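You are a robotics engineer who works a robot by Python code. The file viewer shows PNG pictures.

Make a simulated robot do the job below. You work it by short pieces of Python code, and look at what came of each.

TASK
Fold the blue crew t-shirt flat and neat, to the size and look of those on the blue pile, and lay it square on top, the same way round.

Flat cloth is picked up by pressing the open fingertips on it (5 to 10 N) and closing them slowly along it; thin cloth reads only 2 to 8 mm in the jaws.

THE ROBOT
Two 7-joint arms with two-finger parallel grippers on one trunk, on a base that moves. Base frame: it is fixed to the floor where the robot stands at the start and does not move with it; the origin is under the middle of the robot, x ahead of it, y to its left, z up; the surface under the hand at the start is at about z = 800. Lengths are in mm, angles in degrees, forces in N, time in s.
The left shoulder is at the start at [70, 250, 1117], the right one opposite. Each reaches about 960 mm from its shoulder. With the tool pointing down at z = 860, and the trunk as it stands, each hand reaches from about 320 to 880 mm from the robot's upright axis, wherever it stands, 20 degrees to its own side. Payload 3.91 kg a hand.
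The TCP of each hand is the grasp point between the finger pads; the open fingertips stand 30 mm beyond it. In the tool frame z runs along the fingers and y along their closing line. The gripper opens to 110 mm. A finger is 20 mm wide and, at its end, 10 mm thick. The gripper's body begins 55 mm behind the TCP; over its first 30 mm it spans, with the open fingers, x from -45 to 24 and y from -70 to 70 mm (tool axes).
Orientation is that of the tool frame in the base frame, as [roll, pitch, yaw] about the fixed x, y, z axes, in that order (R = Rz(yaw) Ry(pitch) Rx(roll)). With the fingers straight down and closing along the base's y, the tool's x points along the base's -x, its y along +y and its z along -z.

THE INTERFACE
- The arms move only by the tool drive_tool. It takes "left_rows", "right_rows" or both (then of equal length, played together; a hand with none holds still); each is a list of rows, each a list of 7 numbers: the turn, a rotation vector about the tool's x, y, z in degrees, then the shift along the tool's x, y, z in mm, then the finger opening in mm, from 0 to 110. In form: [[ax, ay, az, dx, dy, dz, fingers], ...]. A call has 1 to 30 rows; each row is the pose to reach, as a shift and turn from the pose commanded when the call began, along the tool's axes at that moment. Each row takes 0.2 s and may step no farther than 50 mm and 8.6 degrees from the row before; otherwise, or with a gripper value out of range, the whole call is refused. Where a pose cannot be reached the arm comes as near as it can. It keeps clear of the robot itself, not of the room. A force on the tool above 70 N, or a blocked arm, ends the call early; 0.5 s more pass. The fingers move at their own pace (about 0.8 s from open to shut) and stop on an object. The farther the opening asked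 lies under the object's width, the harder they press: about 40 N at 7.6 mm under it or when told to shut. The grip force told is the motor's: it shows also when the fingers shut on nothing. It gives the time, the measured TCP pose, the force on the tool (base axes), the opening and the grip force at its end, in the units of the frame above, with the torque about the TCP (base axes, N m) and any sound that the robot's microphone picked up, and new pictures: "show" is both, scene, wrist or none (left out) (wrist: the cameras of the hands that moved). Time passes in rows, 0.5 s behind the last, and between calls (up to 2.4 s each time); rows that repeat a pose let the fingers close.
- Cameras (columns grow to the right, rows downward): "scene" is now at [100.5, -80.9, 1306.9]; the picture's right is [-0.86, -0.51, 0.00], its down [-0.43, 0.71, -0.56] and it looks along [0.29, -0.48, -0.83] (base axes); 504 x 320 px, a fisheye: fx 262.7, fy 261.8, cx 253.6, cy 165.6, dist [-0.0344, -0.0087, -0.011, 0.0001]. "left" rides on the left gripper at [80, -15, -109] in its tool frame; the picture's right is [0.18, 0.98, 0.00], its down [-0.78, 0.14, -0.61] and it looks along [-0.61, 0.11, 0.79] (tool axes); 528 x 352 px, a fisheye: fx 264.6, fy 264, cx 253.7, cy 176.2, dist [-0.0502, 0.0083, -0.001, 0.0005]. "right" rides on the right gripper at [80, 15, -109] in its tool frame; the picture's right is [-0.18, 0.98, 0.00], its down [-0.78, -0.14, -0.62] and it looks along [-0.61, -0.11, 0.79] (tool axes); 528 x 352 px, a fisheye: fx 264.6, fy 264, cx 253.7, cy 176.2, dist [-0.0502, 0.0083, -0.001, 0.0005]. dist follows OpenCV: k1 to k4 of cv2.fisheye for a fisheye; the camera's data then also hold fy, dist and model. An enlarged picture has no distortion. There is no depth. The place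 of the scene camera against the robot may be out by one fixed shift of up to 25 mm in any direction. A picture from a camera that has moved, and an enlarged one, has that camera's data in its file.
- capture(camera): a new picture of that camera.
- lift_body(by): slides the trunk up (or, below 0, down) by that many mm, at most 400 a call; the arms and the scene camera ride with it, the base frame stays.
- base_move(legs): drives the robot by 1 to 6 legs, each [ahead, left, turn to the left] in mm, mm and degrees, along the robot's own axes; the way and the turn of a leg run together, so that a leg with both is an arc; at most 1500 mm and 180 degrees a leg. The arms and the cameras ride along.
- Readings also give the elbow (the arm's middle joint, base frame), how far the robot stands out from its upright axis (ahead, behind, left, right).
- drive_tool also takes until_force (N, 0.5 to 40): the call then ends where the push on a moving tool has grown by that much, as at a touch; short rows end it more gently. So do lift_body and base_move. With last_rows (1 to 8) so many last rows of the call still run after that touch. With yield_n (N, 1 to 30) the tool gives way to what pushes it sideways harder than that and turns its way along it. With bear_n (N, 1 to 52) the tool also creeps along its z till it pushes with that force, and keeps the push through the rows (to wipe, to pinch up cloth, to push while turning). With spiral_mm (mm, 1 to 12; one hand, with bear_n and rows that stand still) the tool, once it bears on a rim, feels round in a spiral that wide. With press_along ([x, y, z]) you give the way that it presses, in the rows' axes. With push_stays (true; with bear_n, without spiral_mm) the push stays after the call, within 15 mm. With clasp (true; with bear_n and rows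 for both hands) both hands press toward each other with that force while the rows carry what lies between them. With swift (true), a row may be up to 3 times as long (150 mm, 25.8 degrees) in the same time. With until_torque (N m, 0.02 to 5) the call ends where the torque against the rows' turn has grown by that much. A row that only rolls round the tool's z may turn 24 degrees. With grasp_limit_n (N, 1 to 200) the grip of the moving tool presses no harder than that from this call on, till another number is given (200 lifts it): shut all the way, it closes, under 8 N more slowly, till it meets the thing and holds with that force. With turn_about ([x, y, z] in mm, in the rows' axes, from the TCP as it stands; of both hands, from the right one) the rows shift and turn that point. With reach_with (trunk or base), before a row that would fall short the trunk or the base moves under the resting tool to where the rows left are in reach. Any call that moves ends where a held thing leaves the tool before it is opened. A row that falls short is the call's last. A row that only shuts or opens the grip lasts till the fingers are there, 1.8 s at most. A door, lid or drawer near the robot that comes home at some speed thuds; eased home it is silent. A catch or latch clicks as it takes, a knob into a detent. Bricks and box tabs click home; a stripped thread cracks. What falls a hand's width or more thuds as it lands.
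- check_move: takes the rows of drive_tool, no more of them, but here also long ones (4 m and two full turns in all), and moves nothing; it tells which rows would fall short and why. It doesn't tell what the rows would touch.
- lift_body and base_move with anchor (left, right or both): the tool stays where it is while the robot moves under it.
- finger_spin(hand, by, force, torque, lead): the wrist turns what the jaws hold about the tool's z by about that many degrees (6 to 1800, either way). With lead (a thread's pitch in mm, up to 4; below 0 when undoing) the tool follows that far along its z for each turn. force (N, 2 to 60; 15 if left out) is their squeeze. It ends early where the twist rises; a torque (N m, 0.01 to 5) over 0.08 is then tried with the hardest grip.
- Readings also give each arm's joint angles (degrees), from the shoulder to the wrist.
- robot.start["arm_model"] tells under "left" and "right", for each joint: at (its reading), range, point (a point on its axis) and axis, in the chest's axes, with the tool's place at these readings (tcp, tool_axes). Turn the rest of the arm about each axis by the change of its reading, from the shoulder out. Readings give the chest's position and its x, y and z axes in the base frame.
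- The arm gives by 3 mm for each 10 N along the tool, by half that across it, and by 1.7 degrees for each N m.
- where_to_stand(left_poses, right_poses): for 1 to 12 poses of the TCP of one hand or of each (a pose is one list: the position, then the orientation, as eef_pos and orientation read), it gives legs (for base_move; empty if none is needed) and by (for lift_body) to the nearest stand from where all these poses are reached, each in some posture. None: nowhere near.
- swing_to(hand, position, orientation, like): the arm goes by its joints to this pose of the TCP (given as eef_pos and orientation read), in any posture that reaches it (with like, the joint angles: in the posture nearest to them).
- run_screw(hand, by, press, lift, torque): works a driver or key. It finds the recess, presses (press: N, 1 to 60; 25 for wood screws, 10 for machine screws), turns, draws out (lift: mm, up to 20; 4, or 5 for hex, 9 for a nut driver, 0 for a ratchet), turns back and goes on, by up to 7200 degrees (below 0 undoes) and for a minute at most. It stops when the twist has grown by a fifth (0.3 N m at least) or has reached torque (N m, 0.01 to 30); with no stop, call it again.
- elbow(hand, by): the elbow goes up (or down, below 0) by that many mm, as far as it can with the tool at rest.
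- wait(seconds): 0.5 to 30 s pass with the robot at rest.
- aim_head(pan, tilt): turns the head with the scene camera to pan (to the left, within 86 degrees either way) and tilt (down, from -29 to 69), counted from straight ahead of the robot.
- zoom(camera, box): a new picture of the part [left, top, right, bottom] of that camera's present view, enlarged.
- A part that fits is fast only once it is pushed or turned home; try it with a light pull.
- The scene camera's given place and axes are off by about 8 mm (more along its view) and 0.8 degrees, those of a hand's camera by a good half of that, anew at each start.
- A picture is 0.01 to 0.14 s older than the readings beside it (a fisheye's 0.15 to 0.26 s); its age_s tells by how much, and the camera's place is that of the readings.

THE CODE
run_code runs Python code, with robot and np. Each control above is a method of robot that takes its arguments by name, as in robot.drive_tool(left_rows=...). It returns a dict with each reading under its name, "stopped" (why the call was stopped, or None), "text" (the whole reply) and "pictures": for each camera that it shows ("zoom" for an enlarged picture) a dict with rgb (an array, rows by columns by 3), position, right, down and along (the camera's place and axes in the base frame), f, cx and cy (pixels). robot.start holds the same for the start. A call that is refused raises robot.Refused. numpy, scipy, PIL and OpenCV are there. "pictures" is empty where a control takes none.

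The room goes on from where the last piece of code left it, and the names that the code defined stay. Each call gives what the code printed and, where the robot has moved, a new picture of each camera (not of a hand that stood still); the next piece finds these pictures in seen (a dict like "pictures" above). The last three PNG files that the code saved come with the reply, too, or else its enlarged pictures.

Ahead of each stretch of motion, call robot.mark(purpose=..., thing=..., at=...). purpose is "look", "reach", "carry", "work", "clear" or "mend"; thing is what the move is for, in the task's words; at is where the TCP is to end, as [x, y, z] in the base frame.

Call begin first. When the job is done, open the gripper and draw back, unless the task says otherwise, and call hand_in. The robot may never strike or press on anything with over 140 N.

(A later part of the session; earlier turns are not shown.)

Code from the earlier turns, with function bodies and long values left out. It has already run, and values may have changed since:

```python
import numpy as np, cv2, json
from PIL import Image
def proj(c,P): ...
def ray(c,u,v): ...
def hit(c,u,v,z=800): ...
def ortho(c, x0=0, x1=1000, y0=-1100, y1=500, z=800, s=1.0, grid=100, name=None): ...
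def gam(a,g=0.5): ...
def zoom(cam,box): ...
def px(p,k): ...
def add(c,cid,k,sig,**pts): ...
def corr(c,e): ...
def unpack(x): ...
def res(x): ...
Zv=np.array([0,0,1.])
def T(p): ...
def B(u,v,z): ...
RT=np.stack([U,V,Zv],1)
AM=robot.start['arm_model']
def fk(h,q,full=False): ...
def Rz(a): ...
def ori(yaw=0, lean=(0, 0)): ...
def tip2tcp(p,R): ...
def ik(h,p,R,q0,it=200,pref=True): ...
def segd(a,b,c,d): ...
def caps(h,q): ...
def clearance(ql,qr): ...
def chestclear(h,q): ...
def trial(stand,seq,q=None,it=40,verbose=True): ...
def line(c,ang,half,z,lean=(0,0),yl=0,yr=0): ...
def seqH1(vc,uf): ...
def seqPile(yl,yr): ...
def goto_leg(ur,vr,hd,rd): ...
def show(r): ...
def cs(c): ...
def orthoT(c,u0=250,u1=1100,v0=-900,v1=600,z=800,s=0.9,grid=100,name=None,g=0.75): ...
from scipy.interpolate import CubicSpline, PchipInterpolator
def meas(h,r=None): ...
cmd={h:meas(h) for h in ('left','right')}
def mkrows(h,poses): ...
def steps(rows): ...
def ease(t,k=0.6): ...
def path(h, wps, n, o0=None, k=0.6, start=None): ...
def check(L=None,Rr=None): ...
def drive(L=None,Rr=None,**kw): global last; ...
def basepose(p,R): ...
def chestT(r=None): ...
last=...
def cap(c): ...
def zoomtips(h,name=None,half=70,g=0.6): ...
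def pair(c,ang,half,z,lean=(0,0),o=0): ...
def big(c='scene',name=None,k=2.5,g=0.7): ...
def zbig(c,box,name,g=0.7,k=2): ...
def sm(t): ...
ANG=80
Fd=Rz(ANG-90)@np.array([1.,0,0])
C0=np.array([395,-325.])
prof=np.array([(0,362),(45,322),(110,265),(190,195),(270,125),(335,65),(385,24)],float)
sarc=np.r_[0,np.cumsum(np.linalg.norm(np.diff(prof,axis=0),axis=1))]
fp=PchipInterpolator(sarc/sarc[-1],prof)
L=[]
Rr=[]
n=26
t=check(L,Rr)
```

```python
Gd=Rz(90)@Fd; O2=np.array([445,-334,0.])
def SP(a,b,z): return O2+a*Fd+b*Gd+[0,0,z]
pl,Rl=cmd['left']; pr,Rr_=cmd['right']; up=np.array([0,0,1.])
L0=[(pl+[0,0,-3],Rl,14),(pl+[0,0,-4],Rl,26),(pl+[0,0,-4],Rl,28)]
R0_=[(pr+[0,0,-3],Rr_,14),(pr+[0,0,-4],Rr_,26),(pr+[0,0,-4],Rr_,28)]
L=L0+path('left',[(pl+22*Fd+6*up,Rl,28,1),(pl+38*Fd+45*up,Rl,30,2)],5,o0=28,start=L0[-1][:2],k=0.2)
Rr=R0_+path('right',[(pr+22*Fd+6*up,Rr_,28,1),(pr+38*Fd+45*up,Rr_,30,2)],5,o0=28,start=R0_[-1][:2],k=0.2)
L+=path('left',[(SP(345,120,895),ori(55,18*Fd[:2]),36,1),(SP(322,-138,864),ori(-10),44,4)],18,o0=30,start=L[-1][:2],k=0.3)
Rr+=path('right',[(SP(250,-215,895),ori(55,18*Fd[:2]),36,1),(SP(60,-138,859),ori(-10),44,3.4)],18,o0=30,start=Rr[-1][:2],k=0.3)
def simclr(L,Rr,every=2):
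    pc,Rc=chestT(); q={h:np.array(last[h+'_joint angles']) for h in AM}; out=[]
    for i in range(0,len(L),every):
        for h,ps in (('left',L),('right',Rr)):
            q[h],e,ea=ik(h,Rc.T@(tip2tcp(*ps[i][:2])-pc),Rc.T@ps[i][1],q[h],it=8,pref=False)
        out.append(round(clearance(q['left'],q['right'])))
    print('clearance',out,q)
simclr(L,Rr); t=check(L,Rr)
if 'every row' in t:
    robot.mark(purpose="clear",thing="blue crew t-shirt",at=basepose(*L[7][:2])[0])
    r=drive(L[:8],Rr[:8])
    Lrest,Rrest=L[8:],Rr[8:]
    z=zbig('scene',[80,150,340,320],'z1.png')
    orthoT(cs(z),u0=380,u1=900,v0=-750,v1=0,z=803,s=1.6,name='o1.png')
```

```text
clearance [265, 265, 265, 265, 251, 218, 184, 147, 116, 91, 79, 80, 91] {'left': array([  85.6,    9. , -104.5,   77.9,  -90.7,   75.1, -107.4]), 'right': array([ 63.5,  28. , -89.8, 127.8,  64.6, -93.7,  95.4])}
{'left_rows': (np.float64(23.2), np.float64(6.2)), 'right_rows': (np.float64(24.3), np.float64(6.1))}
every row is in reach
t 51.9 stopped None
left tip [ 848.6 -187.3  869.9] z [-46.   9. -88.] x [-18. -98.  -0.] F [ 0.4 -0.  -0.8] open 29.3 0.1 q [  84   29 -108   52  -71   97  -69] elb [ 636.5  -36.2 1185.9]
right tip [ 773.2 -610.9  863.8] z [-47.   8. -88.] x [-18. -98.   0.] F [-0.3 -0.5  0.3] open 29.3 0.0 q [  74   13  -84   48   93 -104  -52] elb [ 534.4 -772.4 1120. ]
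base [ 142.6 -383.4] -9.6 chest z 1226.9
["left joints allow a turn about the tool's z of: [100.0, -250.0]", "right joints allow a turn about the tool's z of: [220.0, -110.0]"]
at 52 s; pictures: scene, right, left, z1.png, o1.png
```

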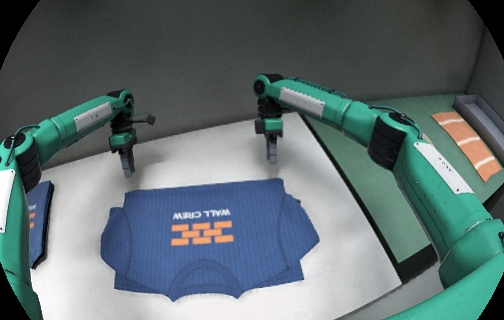

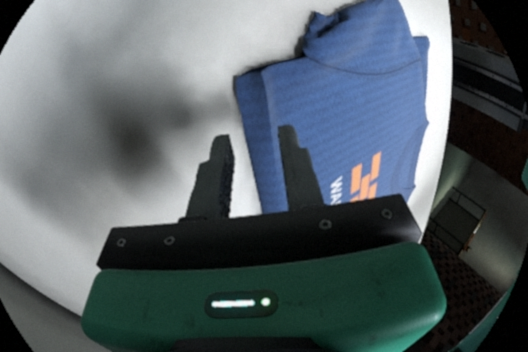

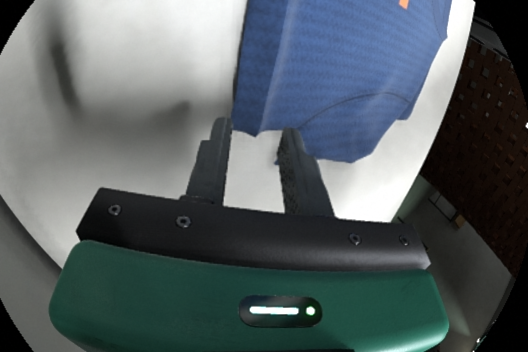

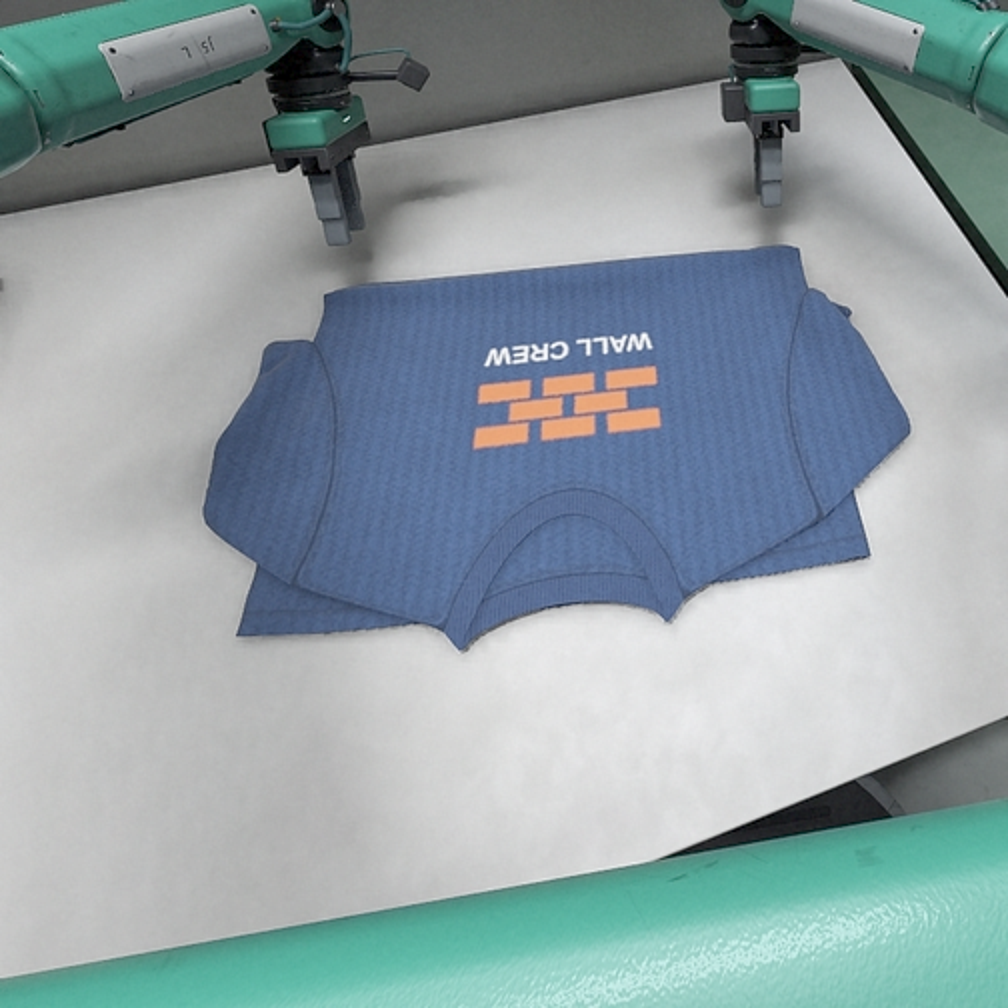

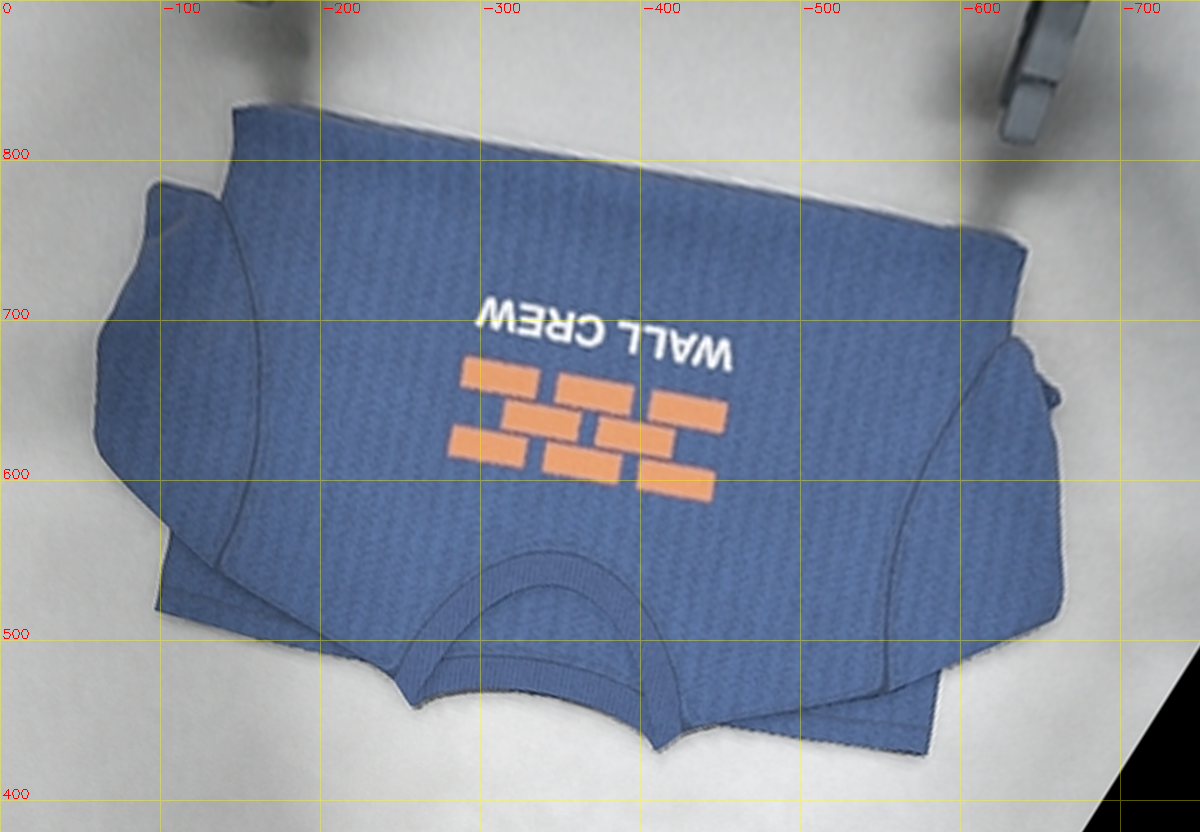

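```python
zbig('right',[200,20,340,160],'z1.png',g=0.55)
robot.mark(purpose="reach",thing="blue crew t-shirt",at=basepose(*Lrest[-1][:2])[0])
r=drive(Lrest,Rrest)
def orthoS(c,a0,a1,b0,b1,z,s=2,grid=50,name=None,g=0.6):
    d=dict(c); M=np.stack([Fd,Gd,Zv],1)
    d['position']=M.T@(RT.T@np.asarray(c['position'])-O2)
    for k in ('right','down','along'): d[k]=M.T@RT.T@np.asarray(c[k])
    d['rgb']=gam(c['rgb'],g)
    return ortho(d,a0,a1,b0,b1,z,s,grid,name)
CL=cap('left'); CR=cap('right')
a=orthoS(CL,180,420,-340,120,812); b=orthoS(CR,-40,200,-340,120,803)
Image.fromarray(np.vstack([a,b])).save('ol.png')
```

```text
t 56.7 stopped None
left tip [ 737.5 -525.   859.3] z [   0.    1. -100.] x [-99.  17.   0.] F [-0.  -0.3  0.5] open 42.3 0.1 q [  85    8 -105   77  -92   74 -110] elb [ 651.9 -180.2 1186.1]
right tip [ 480.1 -481.6  856.2] z [  -0.    0. -100.] x [-98.  17.   0.] F [0.3 0.3 0. ] open 44.4 0.0 q [ 62  26 -91 128  62 -95 101] elb [ 465.3 -849.8 1054.2]
base [ 142.6 -383.4] -9.6 chest z 1227.0
["left joints allow a turn about the tool's z of: [60.0, -280.0]", "right joints allow a turn about the tool's z of: [80.0, -290.0]"]
at 57 s; pictures: scene, right, left, z1.png, ol.png
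```

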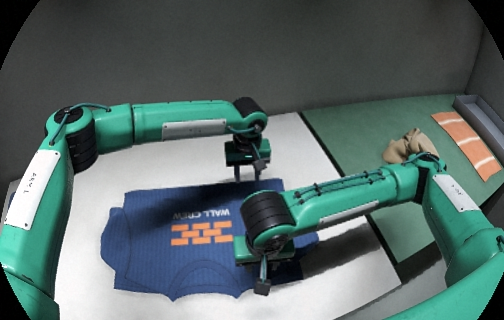

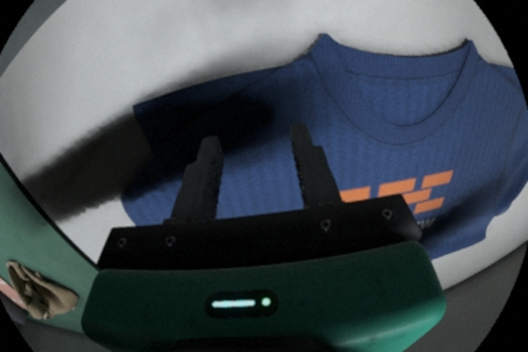

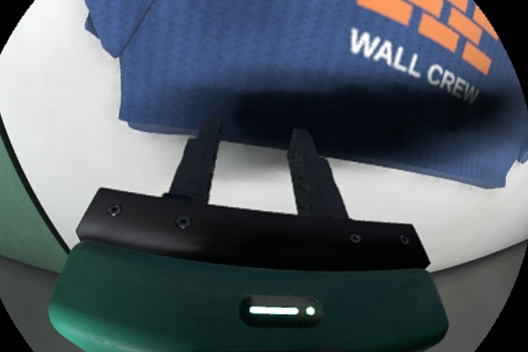

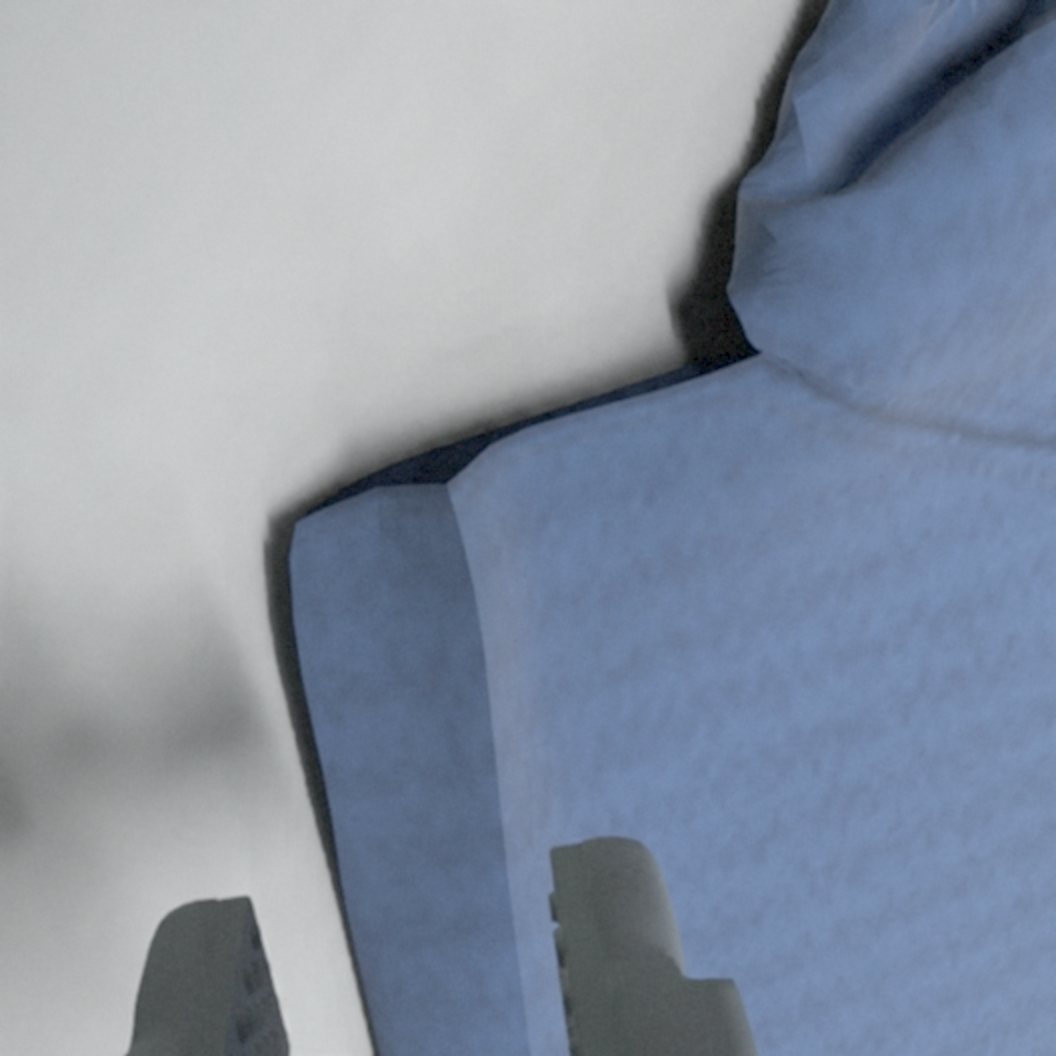

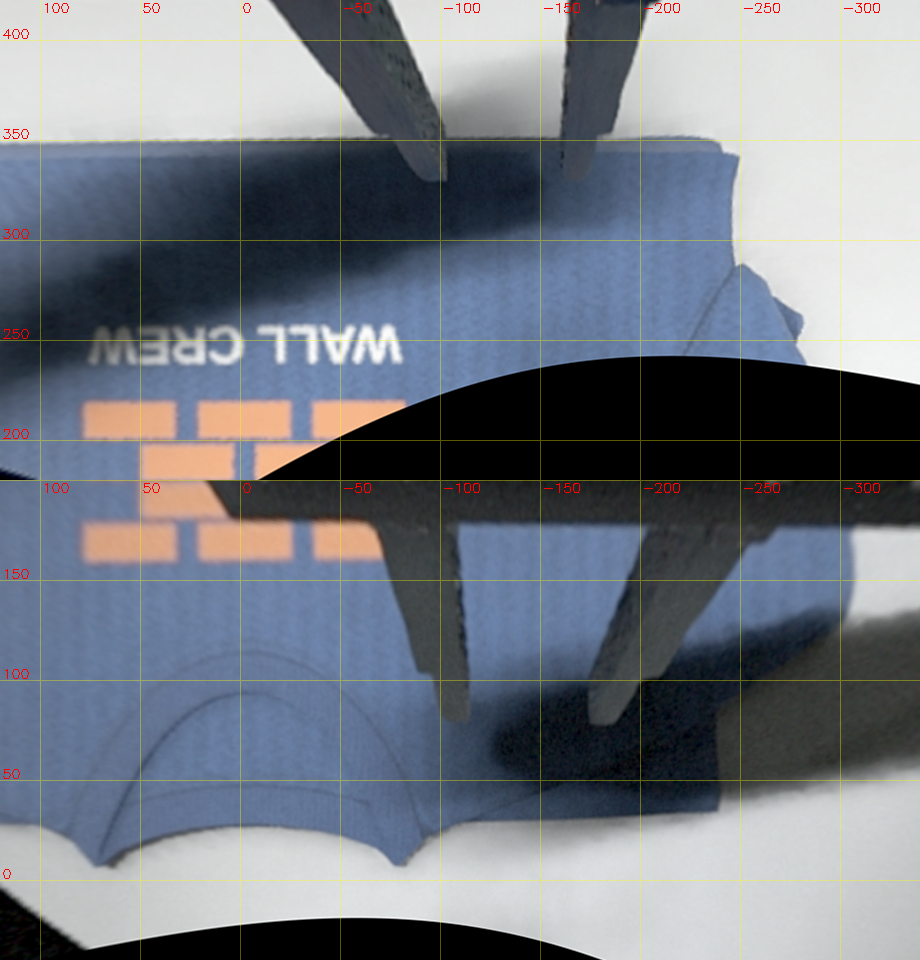

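```python
robot.mark(purpose="reach",thing="blue crew t-shirt",at=basepose(SP(326,-139,808),ori(-10))[0])
r=drive(L=path('left',[(SP(326,-139,812),ori(-10),44)],4,o0=44),Rr=path('right',[(SP(64,-139,807),ori(-10),44)],4,o0=44))
robot.mark(purpose="work",thing="blue crew t-shirt",at=basepose(SP(326,-139,808),ori(-10))[0])
ops=[44]*6+[39,34,29,24,19,14,9,0,0]
r=drive(L=[(*cmd['left'],o) for o in ops],Rr=[(*cmd['right'],o) for o in ops],bear_n=8)
Image.fromarray(np.hstack([zoomtips('left',half=80,g=0.45),zoomtips('right',half=80,g=0.4)])).save('tips.png')
CL=cap('left'); CR=cap('right')
a=orthoS(CL,180,420,-340,120,812,g=0.5); b=orthoS(CR,-40,200,-340,120,803,g=0.5)
Image.fromarray(np.vstack([a,b])).save('ol.png')
```

```text
t 58.1 stopped None
left tip [ 742.2 -526.2  808.2] z [  -0.    1. -100.] x [-99.  17.   0.] F [-0.3  1.   4.4] open 42.3 0.0 q [  80    6 -107   72  -94   71 -112] elb [ 645.9 -190.7 1156. ]
right tip [ 483.3 -483.4  803.4] z [  -0.    0. -100.] x [-99.  17.   0.] F [0.6 0.1 1.5] open 41.5 0.5 q [ 59  26 -95 123  56 -90  98] elb [ 452.4 -851.7 1035. ]
base [ 142.6 -383.4] -9.6 chest z 1227.0
["left joints allow a turn about the tool's z of: [60.0, -280.0]", "right joints allow a turn about the tool's z of: [100.0, -300.0]"]
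t 65.0 stopped None
left tip [ 741.8 -526.3  808. ] z [   1.    1. -100.] x [-98.  17.  -1.] F [ 0.6 -0.7  6.6] open 5.2 32.3 q [  80    6 -107   73  -95   70 -112] elb [ 646.8 -189.5 1156. ]
right tip [ 484.9 -482.7  801.9] z [  -0.    0. -100.] x [-98.  18.   0.] F [ 0.3 -0.6  9.6] open 3.5 40.3 q [ 58  26 -94 123  56 -90  98] elb [ 451.5 -851.9 1034. ]
base [ 142.6 -383.4] -9.6 chest z 1227.0
["left joints allow a turn about the tool's z of: [60.0, -310.0]", "right joints allow a turn about the tool's z of: [100.0, -300.0]"]
at 65 s; pictures: scene, right, left, tips.png, ol.png
```

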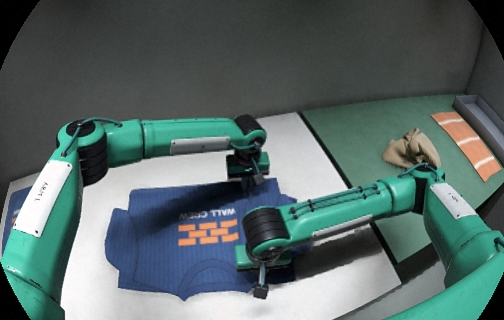

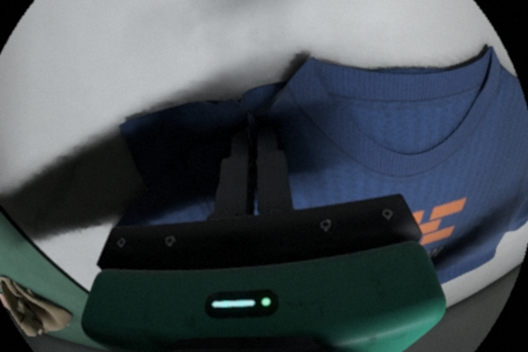

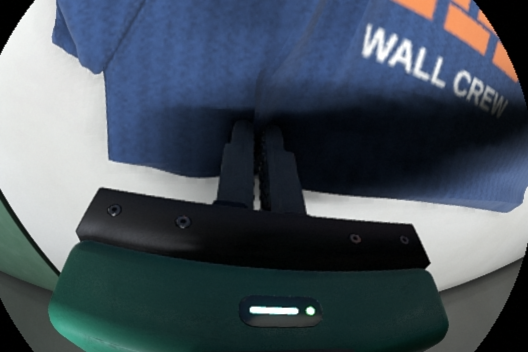

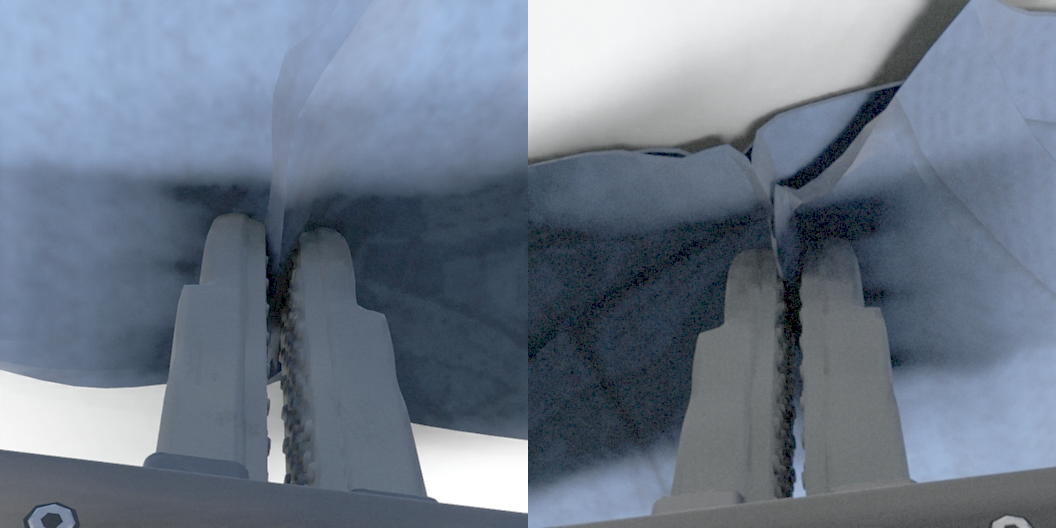

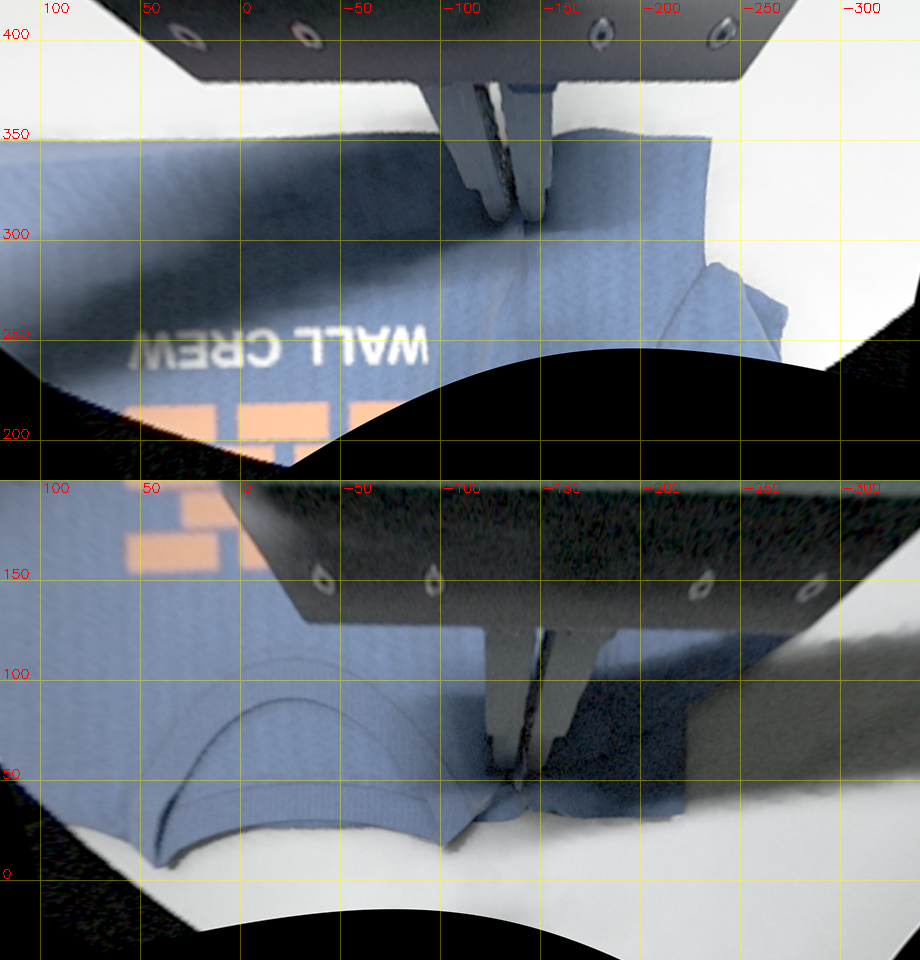

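```python
zbig('right',[210,65,300,155],'z0.png',g=0.4)
pl,Rl=cmd['left']; pr,Rr_=cmd['right']
robot.mark(purpose="work",thing="blue crew t-shirt",at=basepose(SP(326,-114,868),ori(-10))[0])
r=drive(L=path('left',[(SP(325,-119,866),ori(-10),0)],6,o0=0),Rr=path('right',[(SP(65,-119,861),ori(-10),0)],6,o0=0))
zbig('right',[150,30,360,200],'z1.png',g=0.45)
zbig('scene',[170,200,340,320],'z2.png',g=0.5);
```

```text
t 66.5 stopped None
left tip [ 744.7 -507.2  863.6] z [  -1.    0. -100.] x [-98.  18.   1.] F [-0.4  0.2 -0.1] open 4.9 32.0 q [  85   10 -104   79  -92   74 -112] elb [ 652.5 -160.6 1187.2]
right tip [ 487.6 -462.6  858.1] z [   0.   -1. -100.] x [-98.  18.  -0.] F [ 1.1 -0.5 -0.2] open 3.5 40.1 q [ 62  22 -90 125  62 -96 102] elb [ 477.3 -828.6 1050.1]
base [ 142.6 -383.4] -9.6 chest z 1226.9
["left joints allow a turn about the tool's z of: [60.0, -280.0]", "right joints allow a turn about the tool's z of: [80.0, -290.0]"]
at 67 s; pictures: scene, right, left, z0.png, z1.png, z2.png
```

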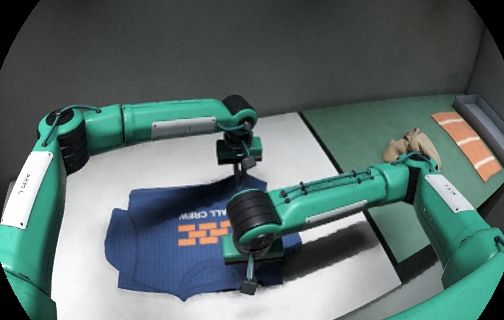

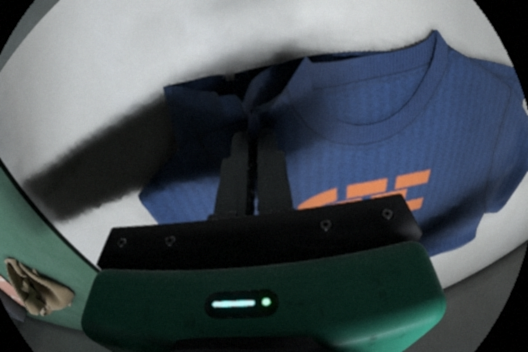

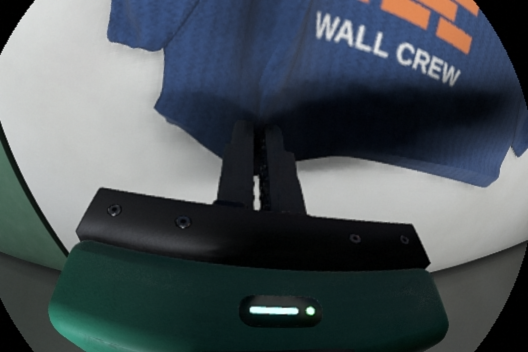

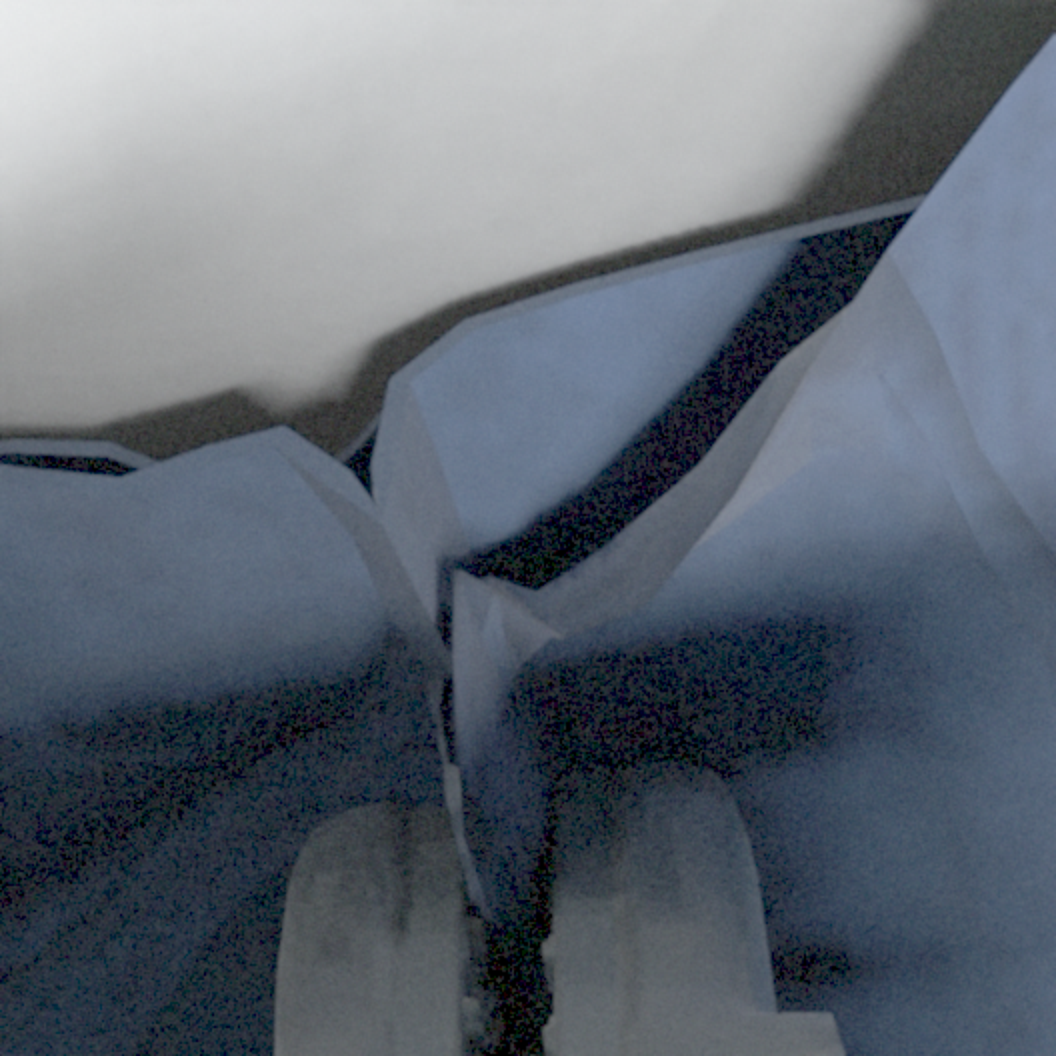

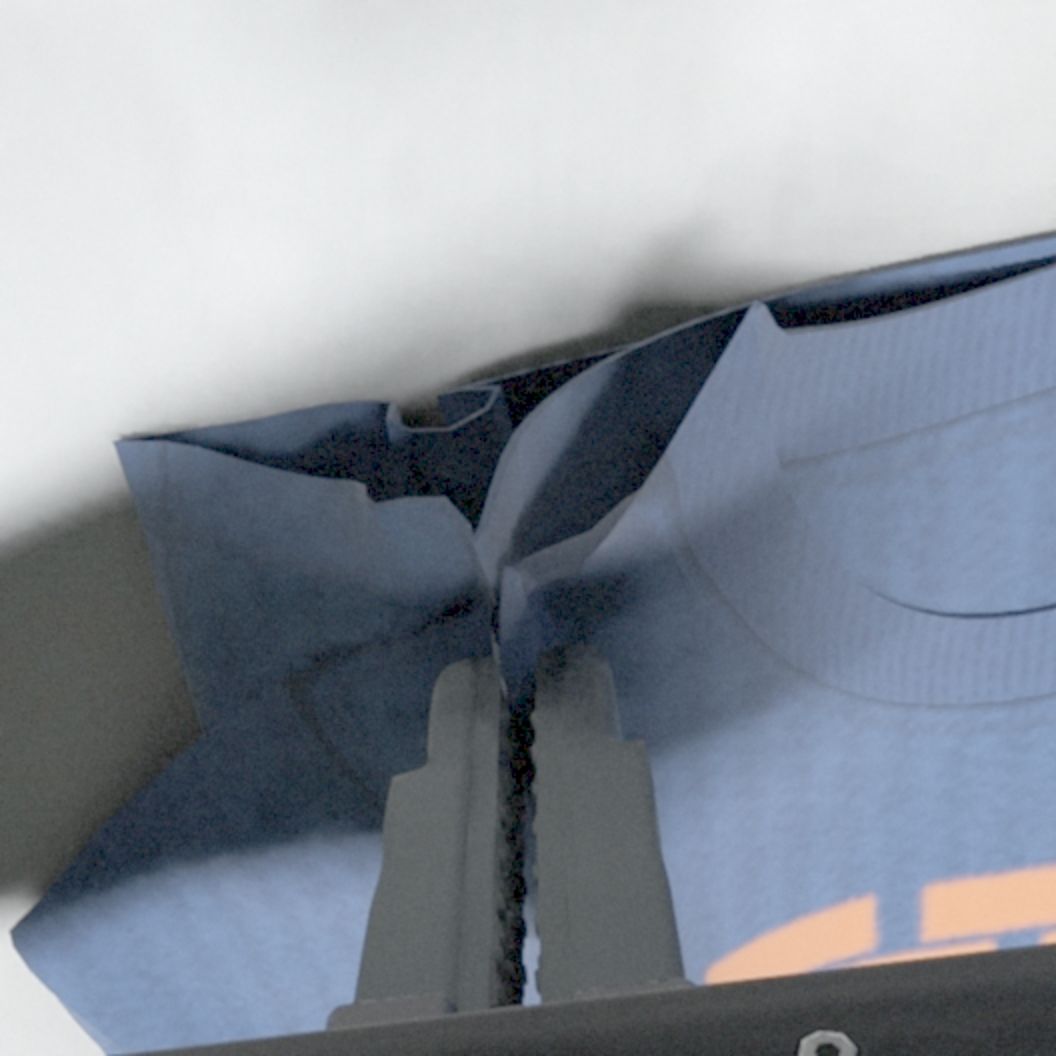

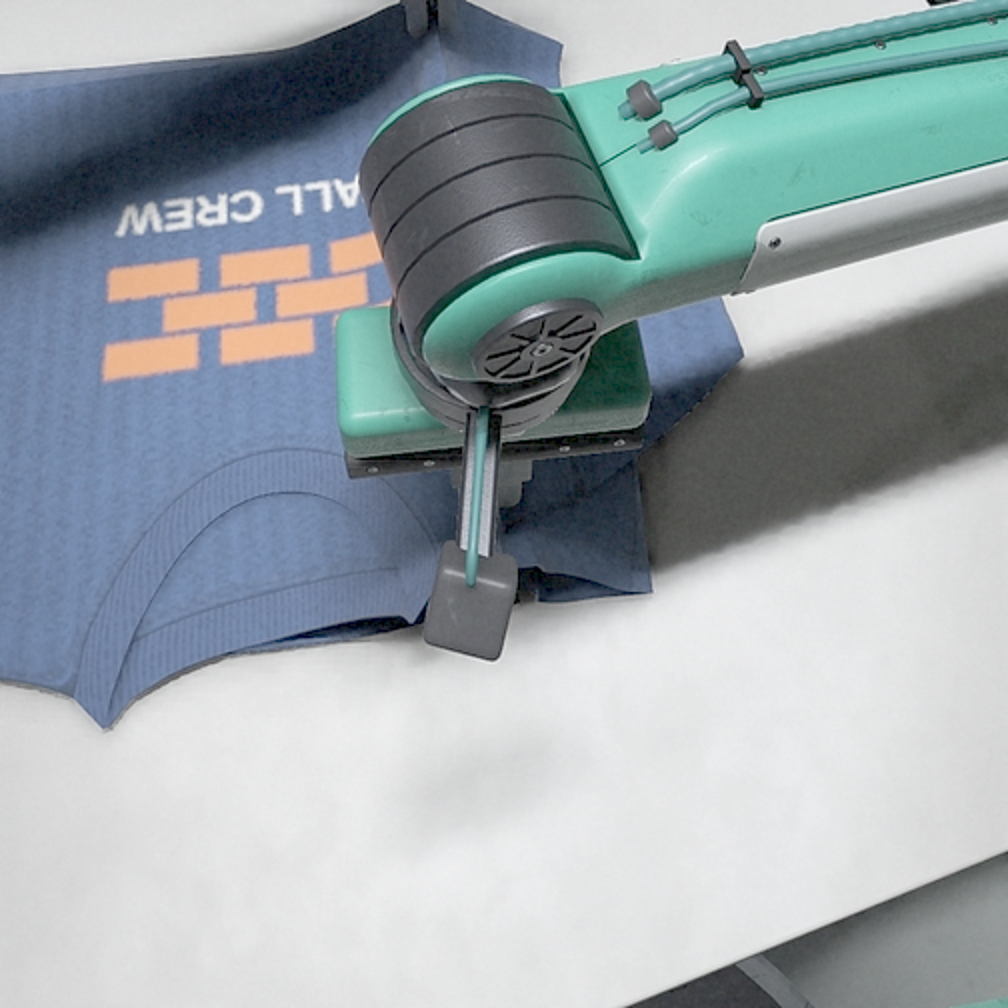

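```python
z1=zoom('right',[150,30,360,200]); z2=zoom('scene',[220,250,310,320])
a=orthoS(z1,-10,110,-260,-20,800,s=4,grid=20,g=0.4); b=orthoS(cs(z2),-10,110,-260,-20,801,s=4,grid=20,g=0.4)
Image.fromarray(np.vstack([a,b])).save('ol.png')
zbig('right',[195,55,275,125],'z1.png',g=0.35)
zbig('left',[150,60,400,210],'z2.png',g=0.45);
```

```text
at 67 s; pictures: ol.png, z1.png, z2.png
```

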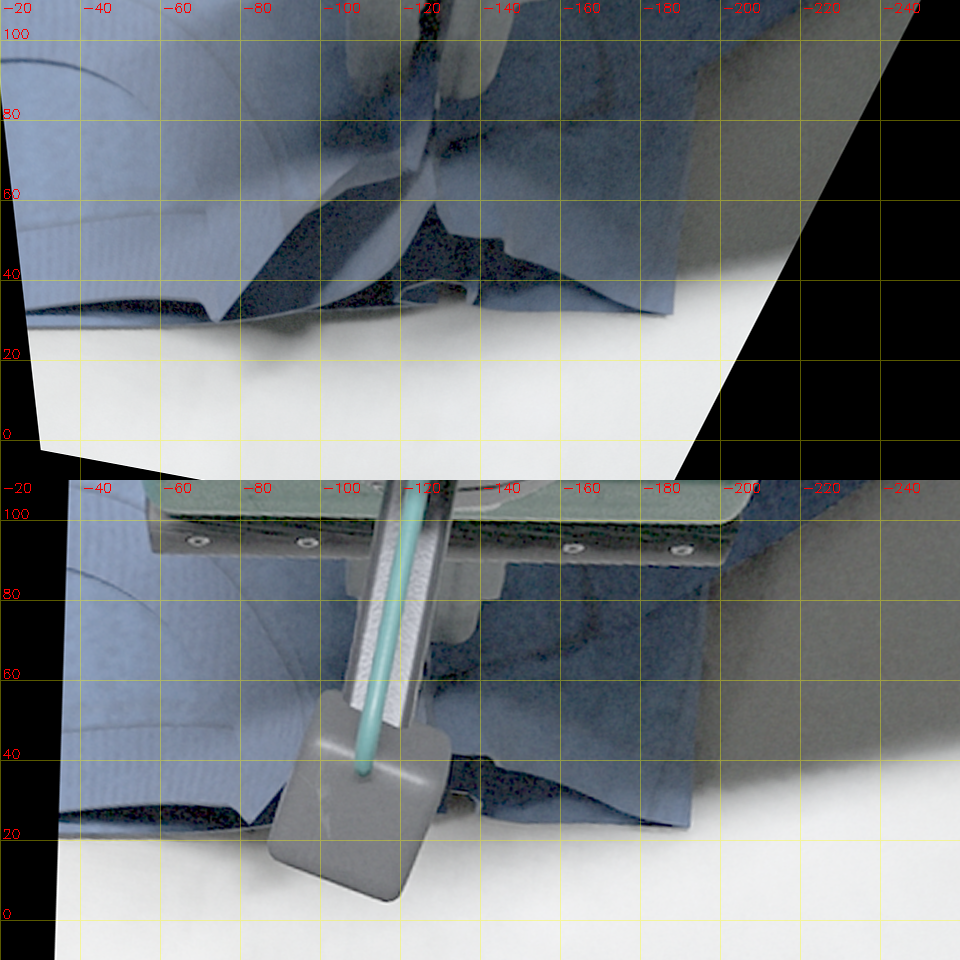

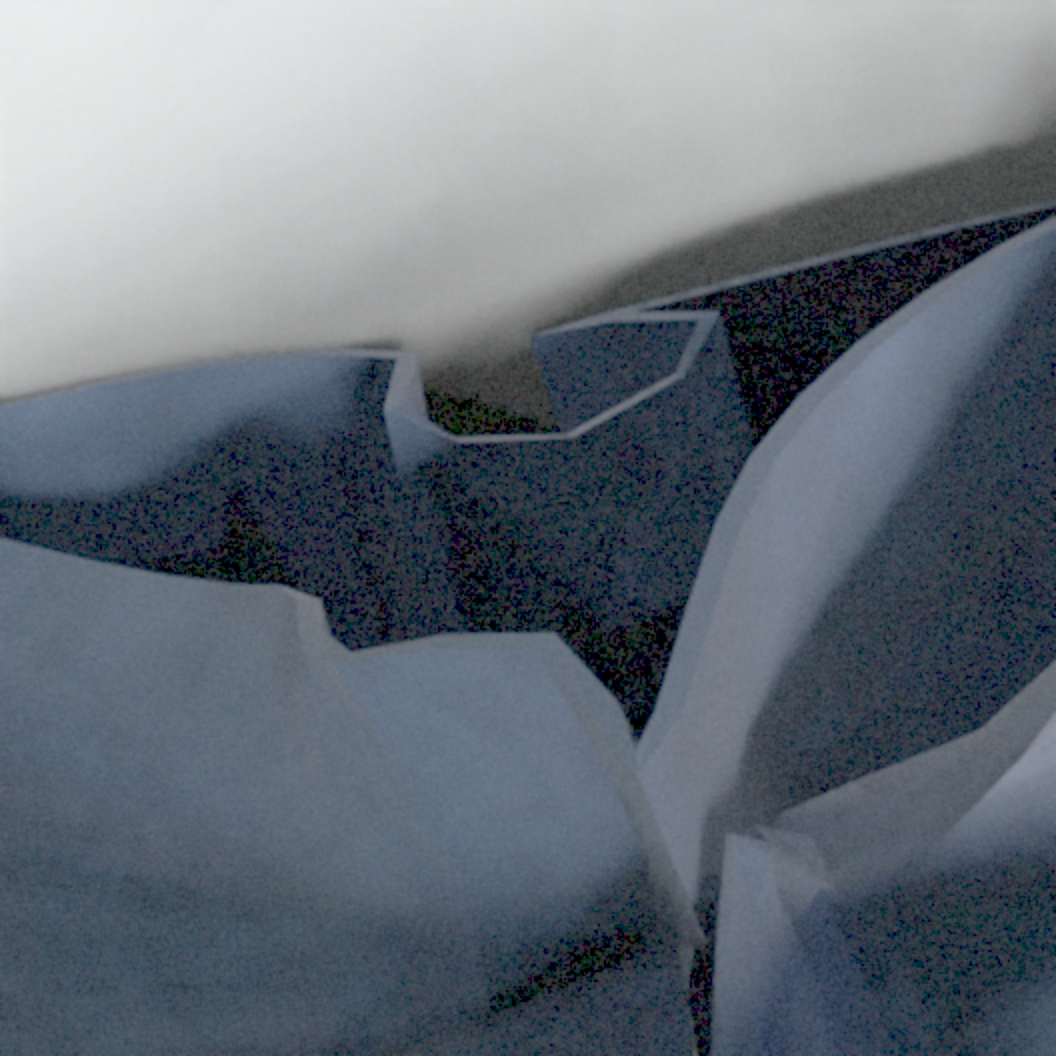

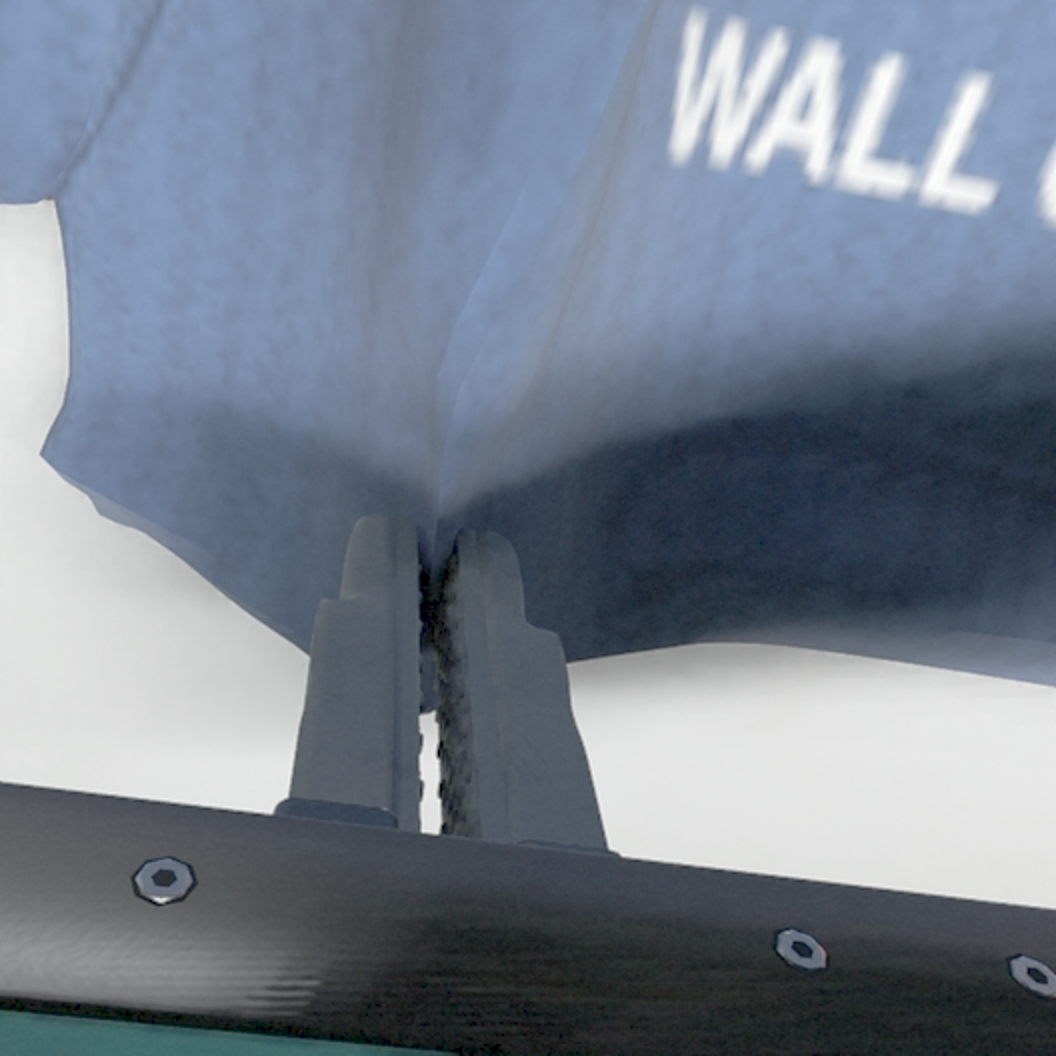

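```python
robot.mark(purpose="mend",thing="blue crew t-shirt",at=basepose(SP(65,-127,803),ori(-10))[0])
Lp=(SP(324,-127,836),ori(-10),0)
L=path('left',[Lp],4,o0=0); Rr=path('right',[(SP(66,-127,828),ori(-10),0)],4,o0=0)
L+=[Lp]*3; Rr+=[(SP(66,-127,827),ori(-10),o) for o in (22,42,42)]
r=drive(L,Rr)
zbig('right',[170,50,340,190],'z1.png',g=0.4);
```

```text
t 68.8 stopped None
left tip [ 741.9 -515.5  832.8] z [  -1.    0. -100.] x [-98.  18.   1.] F [0.1 0.  0.3] open 4.9 32.3 q [  82    9 -105   76  -93   72 -112] elb [ 650.4 -173.5 1168.9]
right tip [ 486.4 -471.   823.2] z [  -0.   -1. -100.] x [-98.  18.   0.] F [0.3 0.3 0. ] open 42.6 0.0 q [ 59  24 -92 124  58 -93 100] elb [ 462.7 -838.2 1035.9]
base [ 142.6 -383.4] -9.6 chest z 1226.9
["left joints allow a turn about the tool's z of: [60.0, -280.0]", "right joints allow a turn about the tool's z of: [90.0, -290.0]"]
at 69 s; pictures: scene, right, left, z1.png
```

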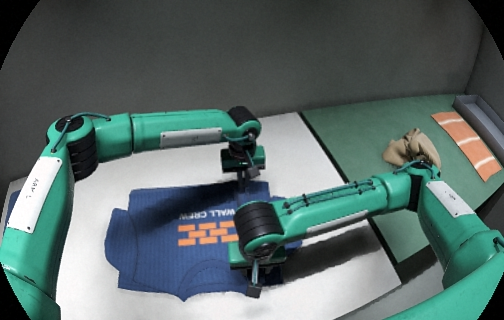

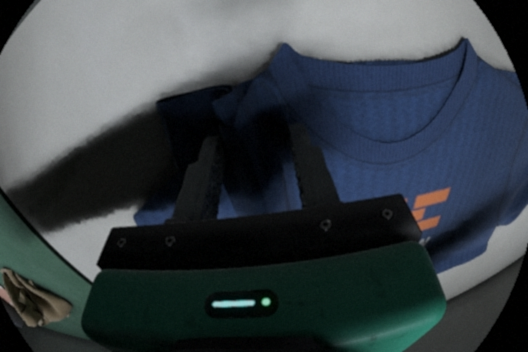

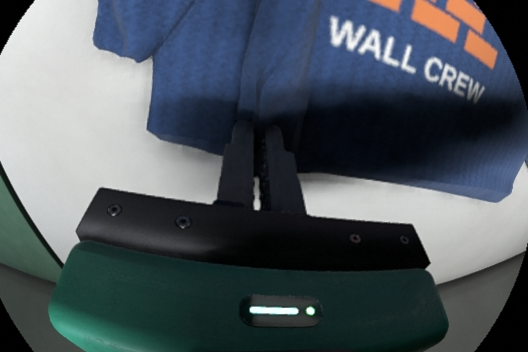

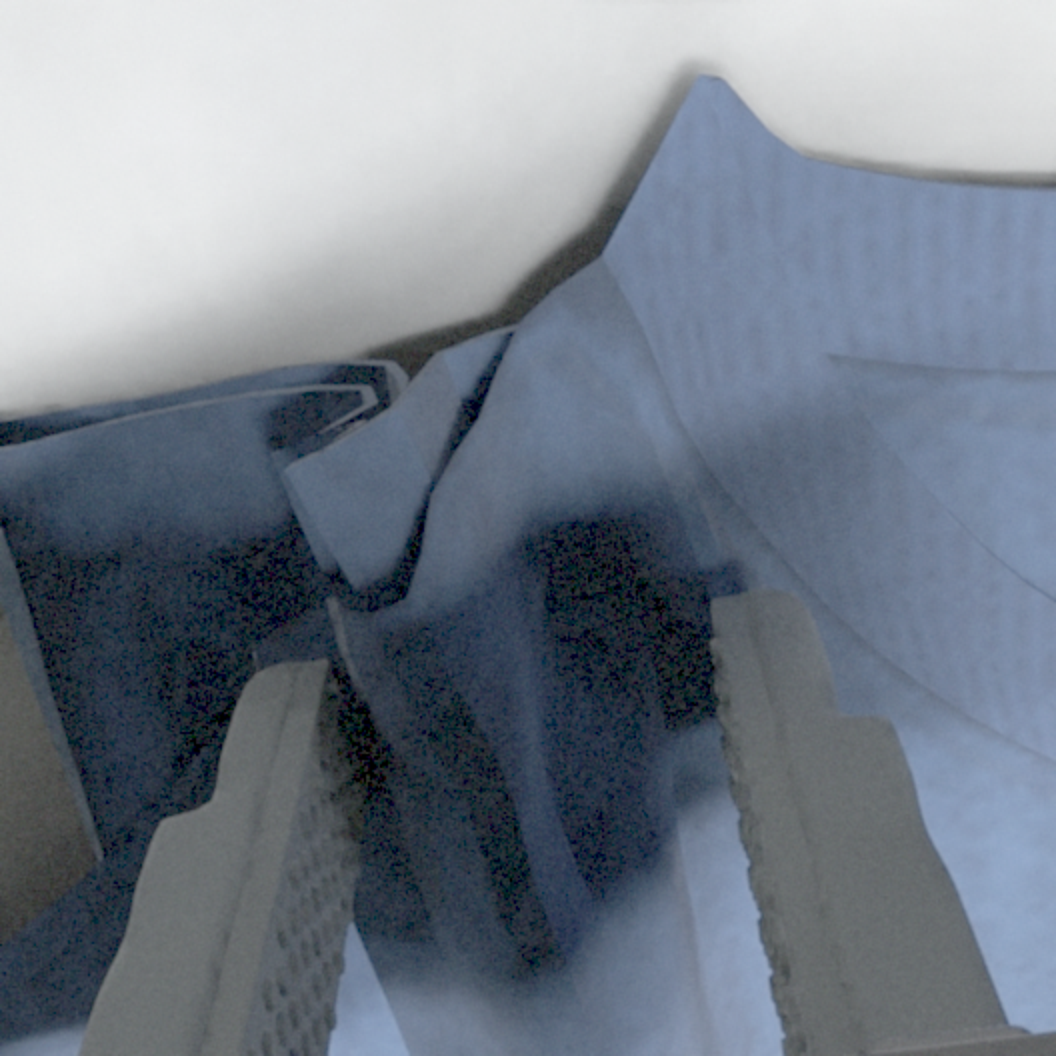

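```python
def zavg(c,box,n=8):
    zs=[zoom(c,box) for i in range(n)]; z=dict(zs[0]); z['rgb']=np.mean([a['rgb'] for a in zs],0); return z
z1=zavg('right',[150,60,340,200]); z2=zavg('scene',[225,245,305,310])
Image.fromarray(gam(np.clip(z1['rgb']*2.0,0,255),0.45)).resize((1056,1056),Image.BICUBIC).save('z1.png')
Image.fromarray(gam(np.clip(z2['rgb']*1.6,0,255),0.45)).resize((1008,1008),Image.BICUBIC).save('z2.png')
z1['rgb']=np.clip(z1['rgb']*2,0,255)
orthoS(z1,-10,110,-220,-60,812,s=6,grid=10,g=0.45,name='ol.png');
```

```text
at 69 s; pictures: z1.png, z2.png, ol.png
```

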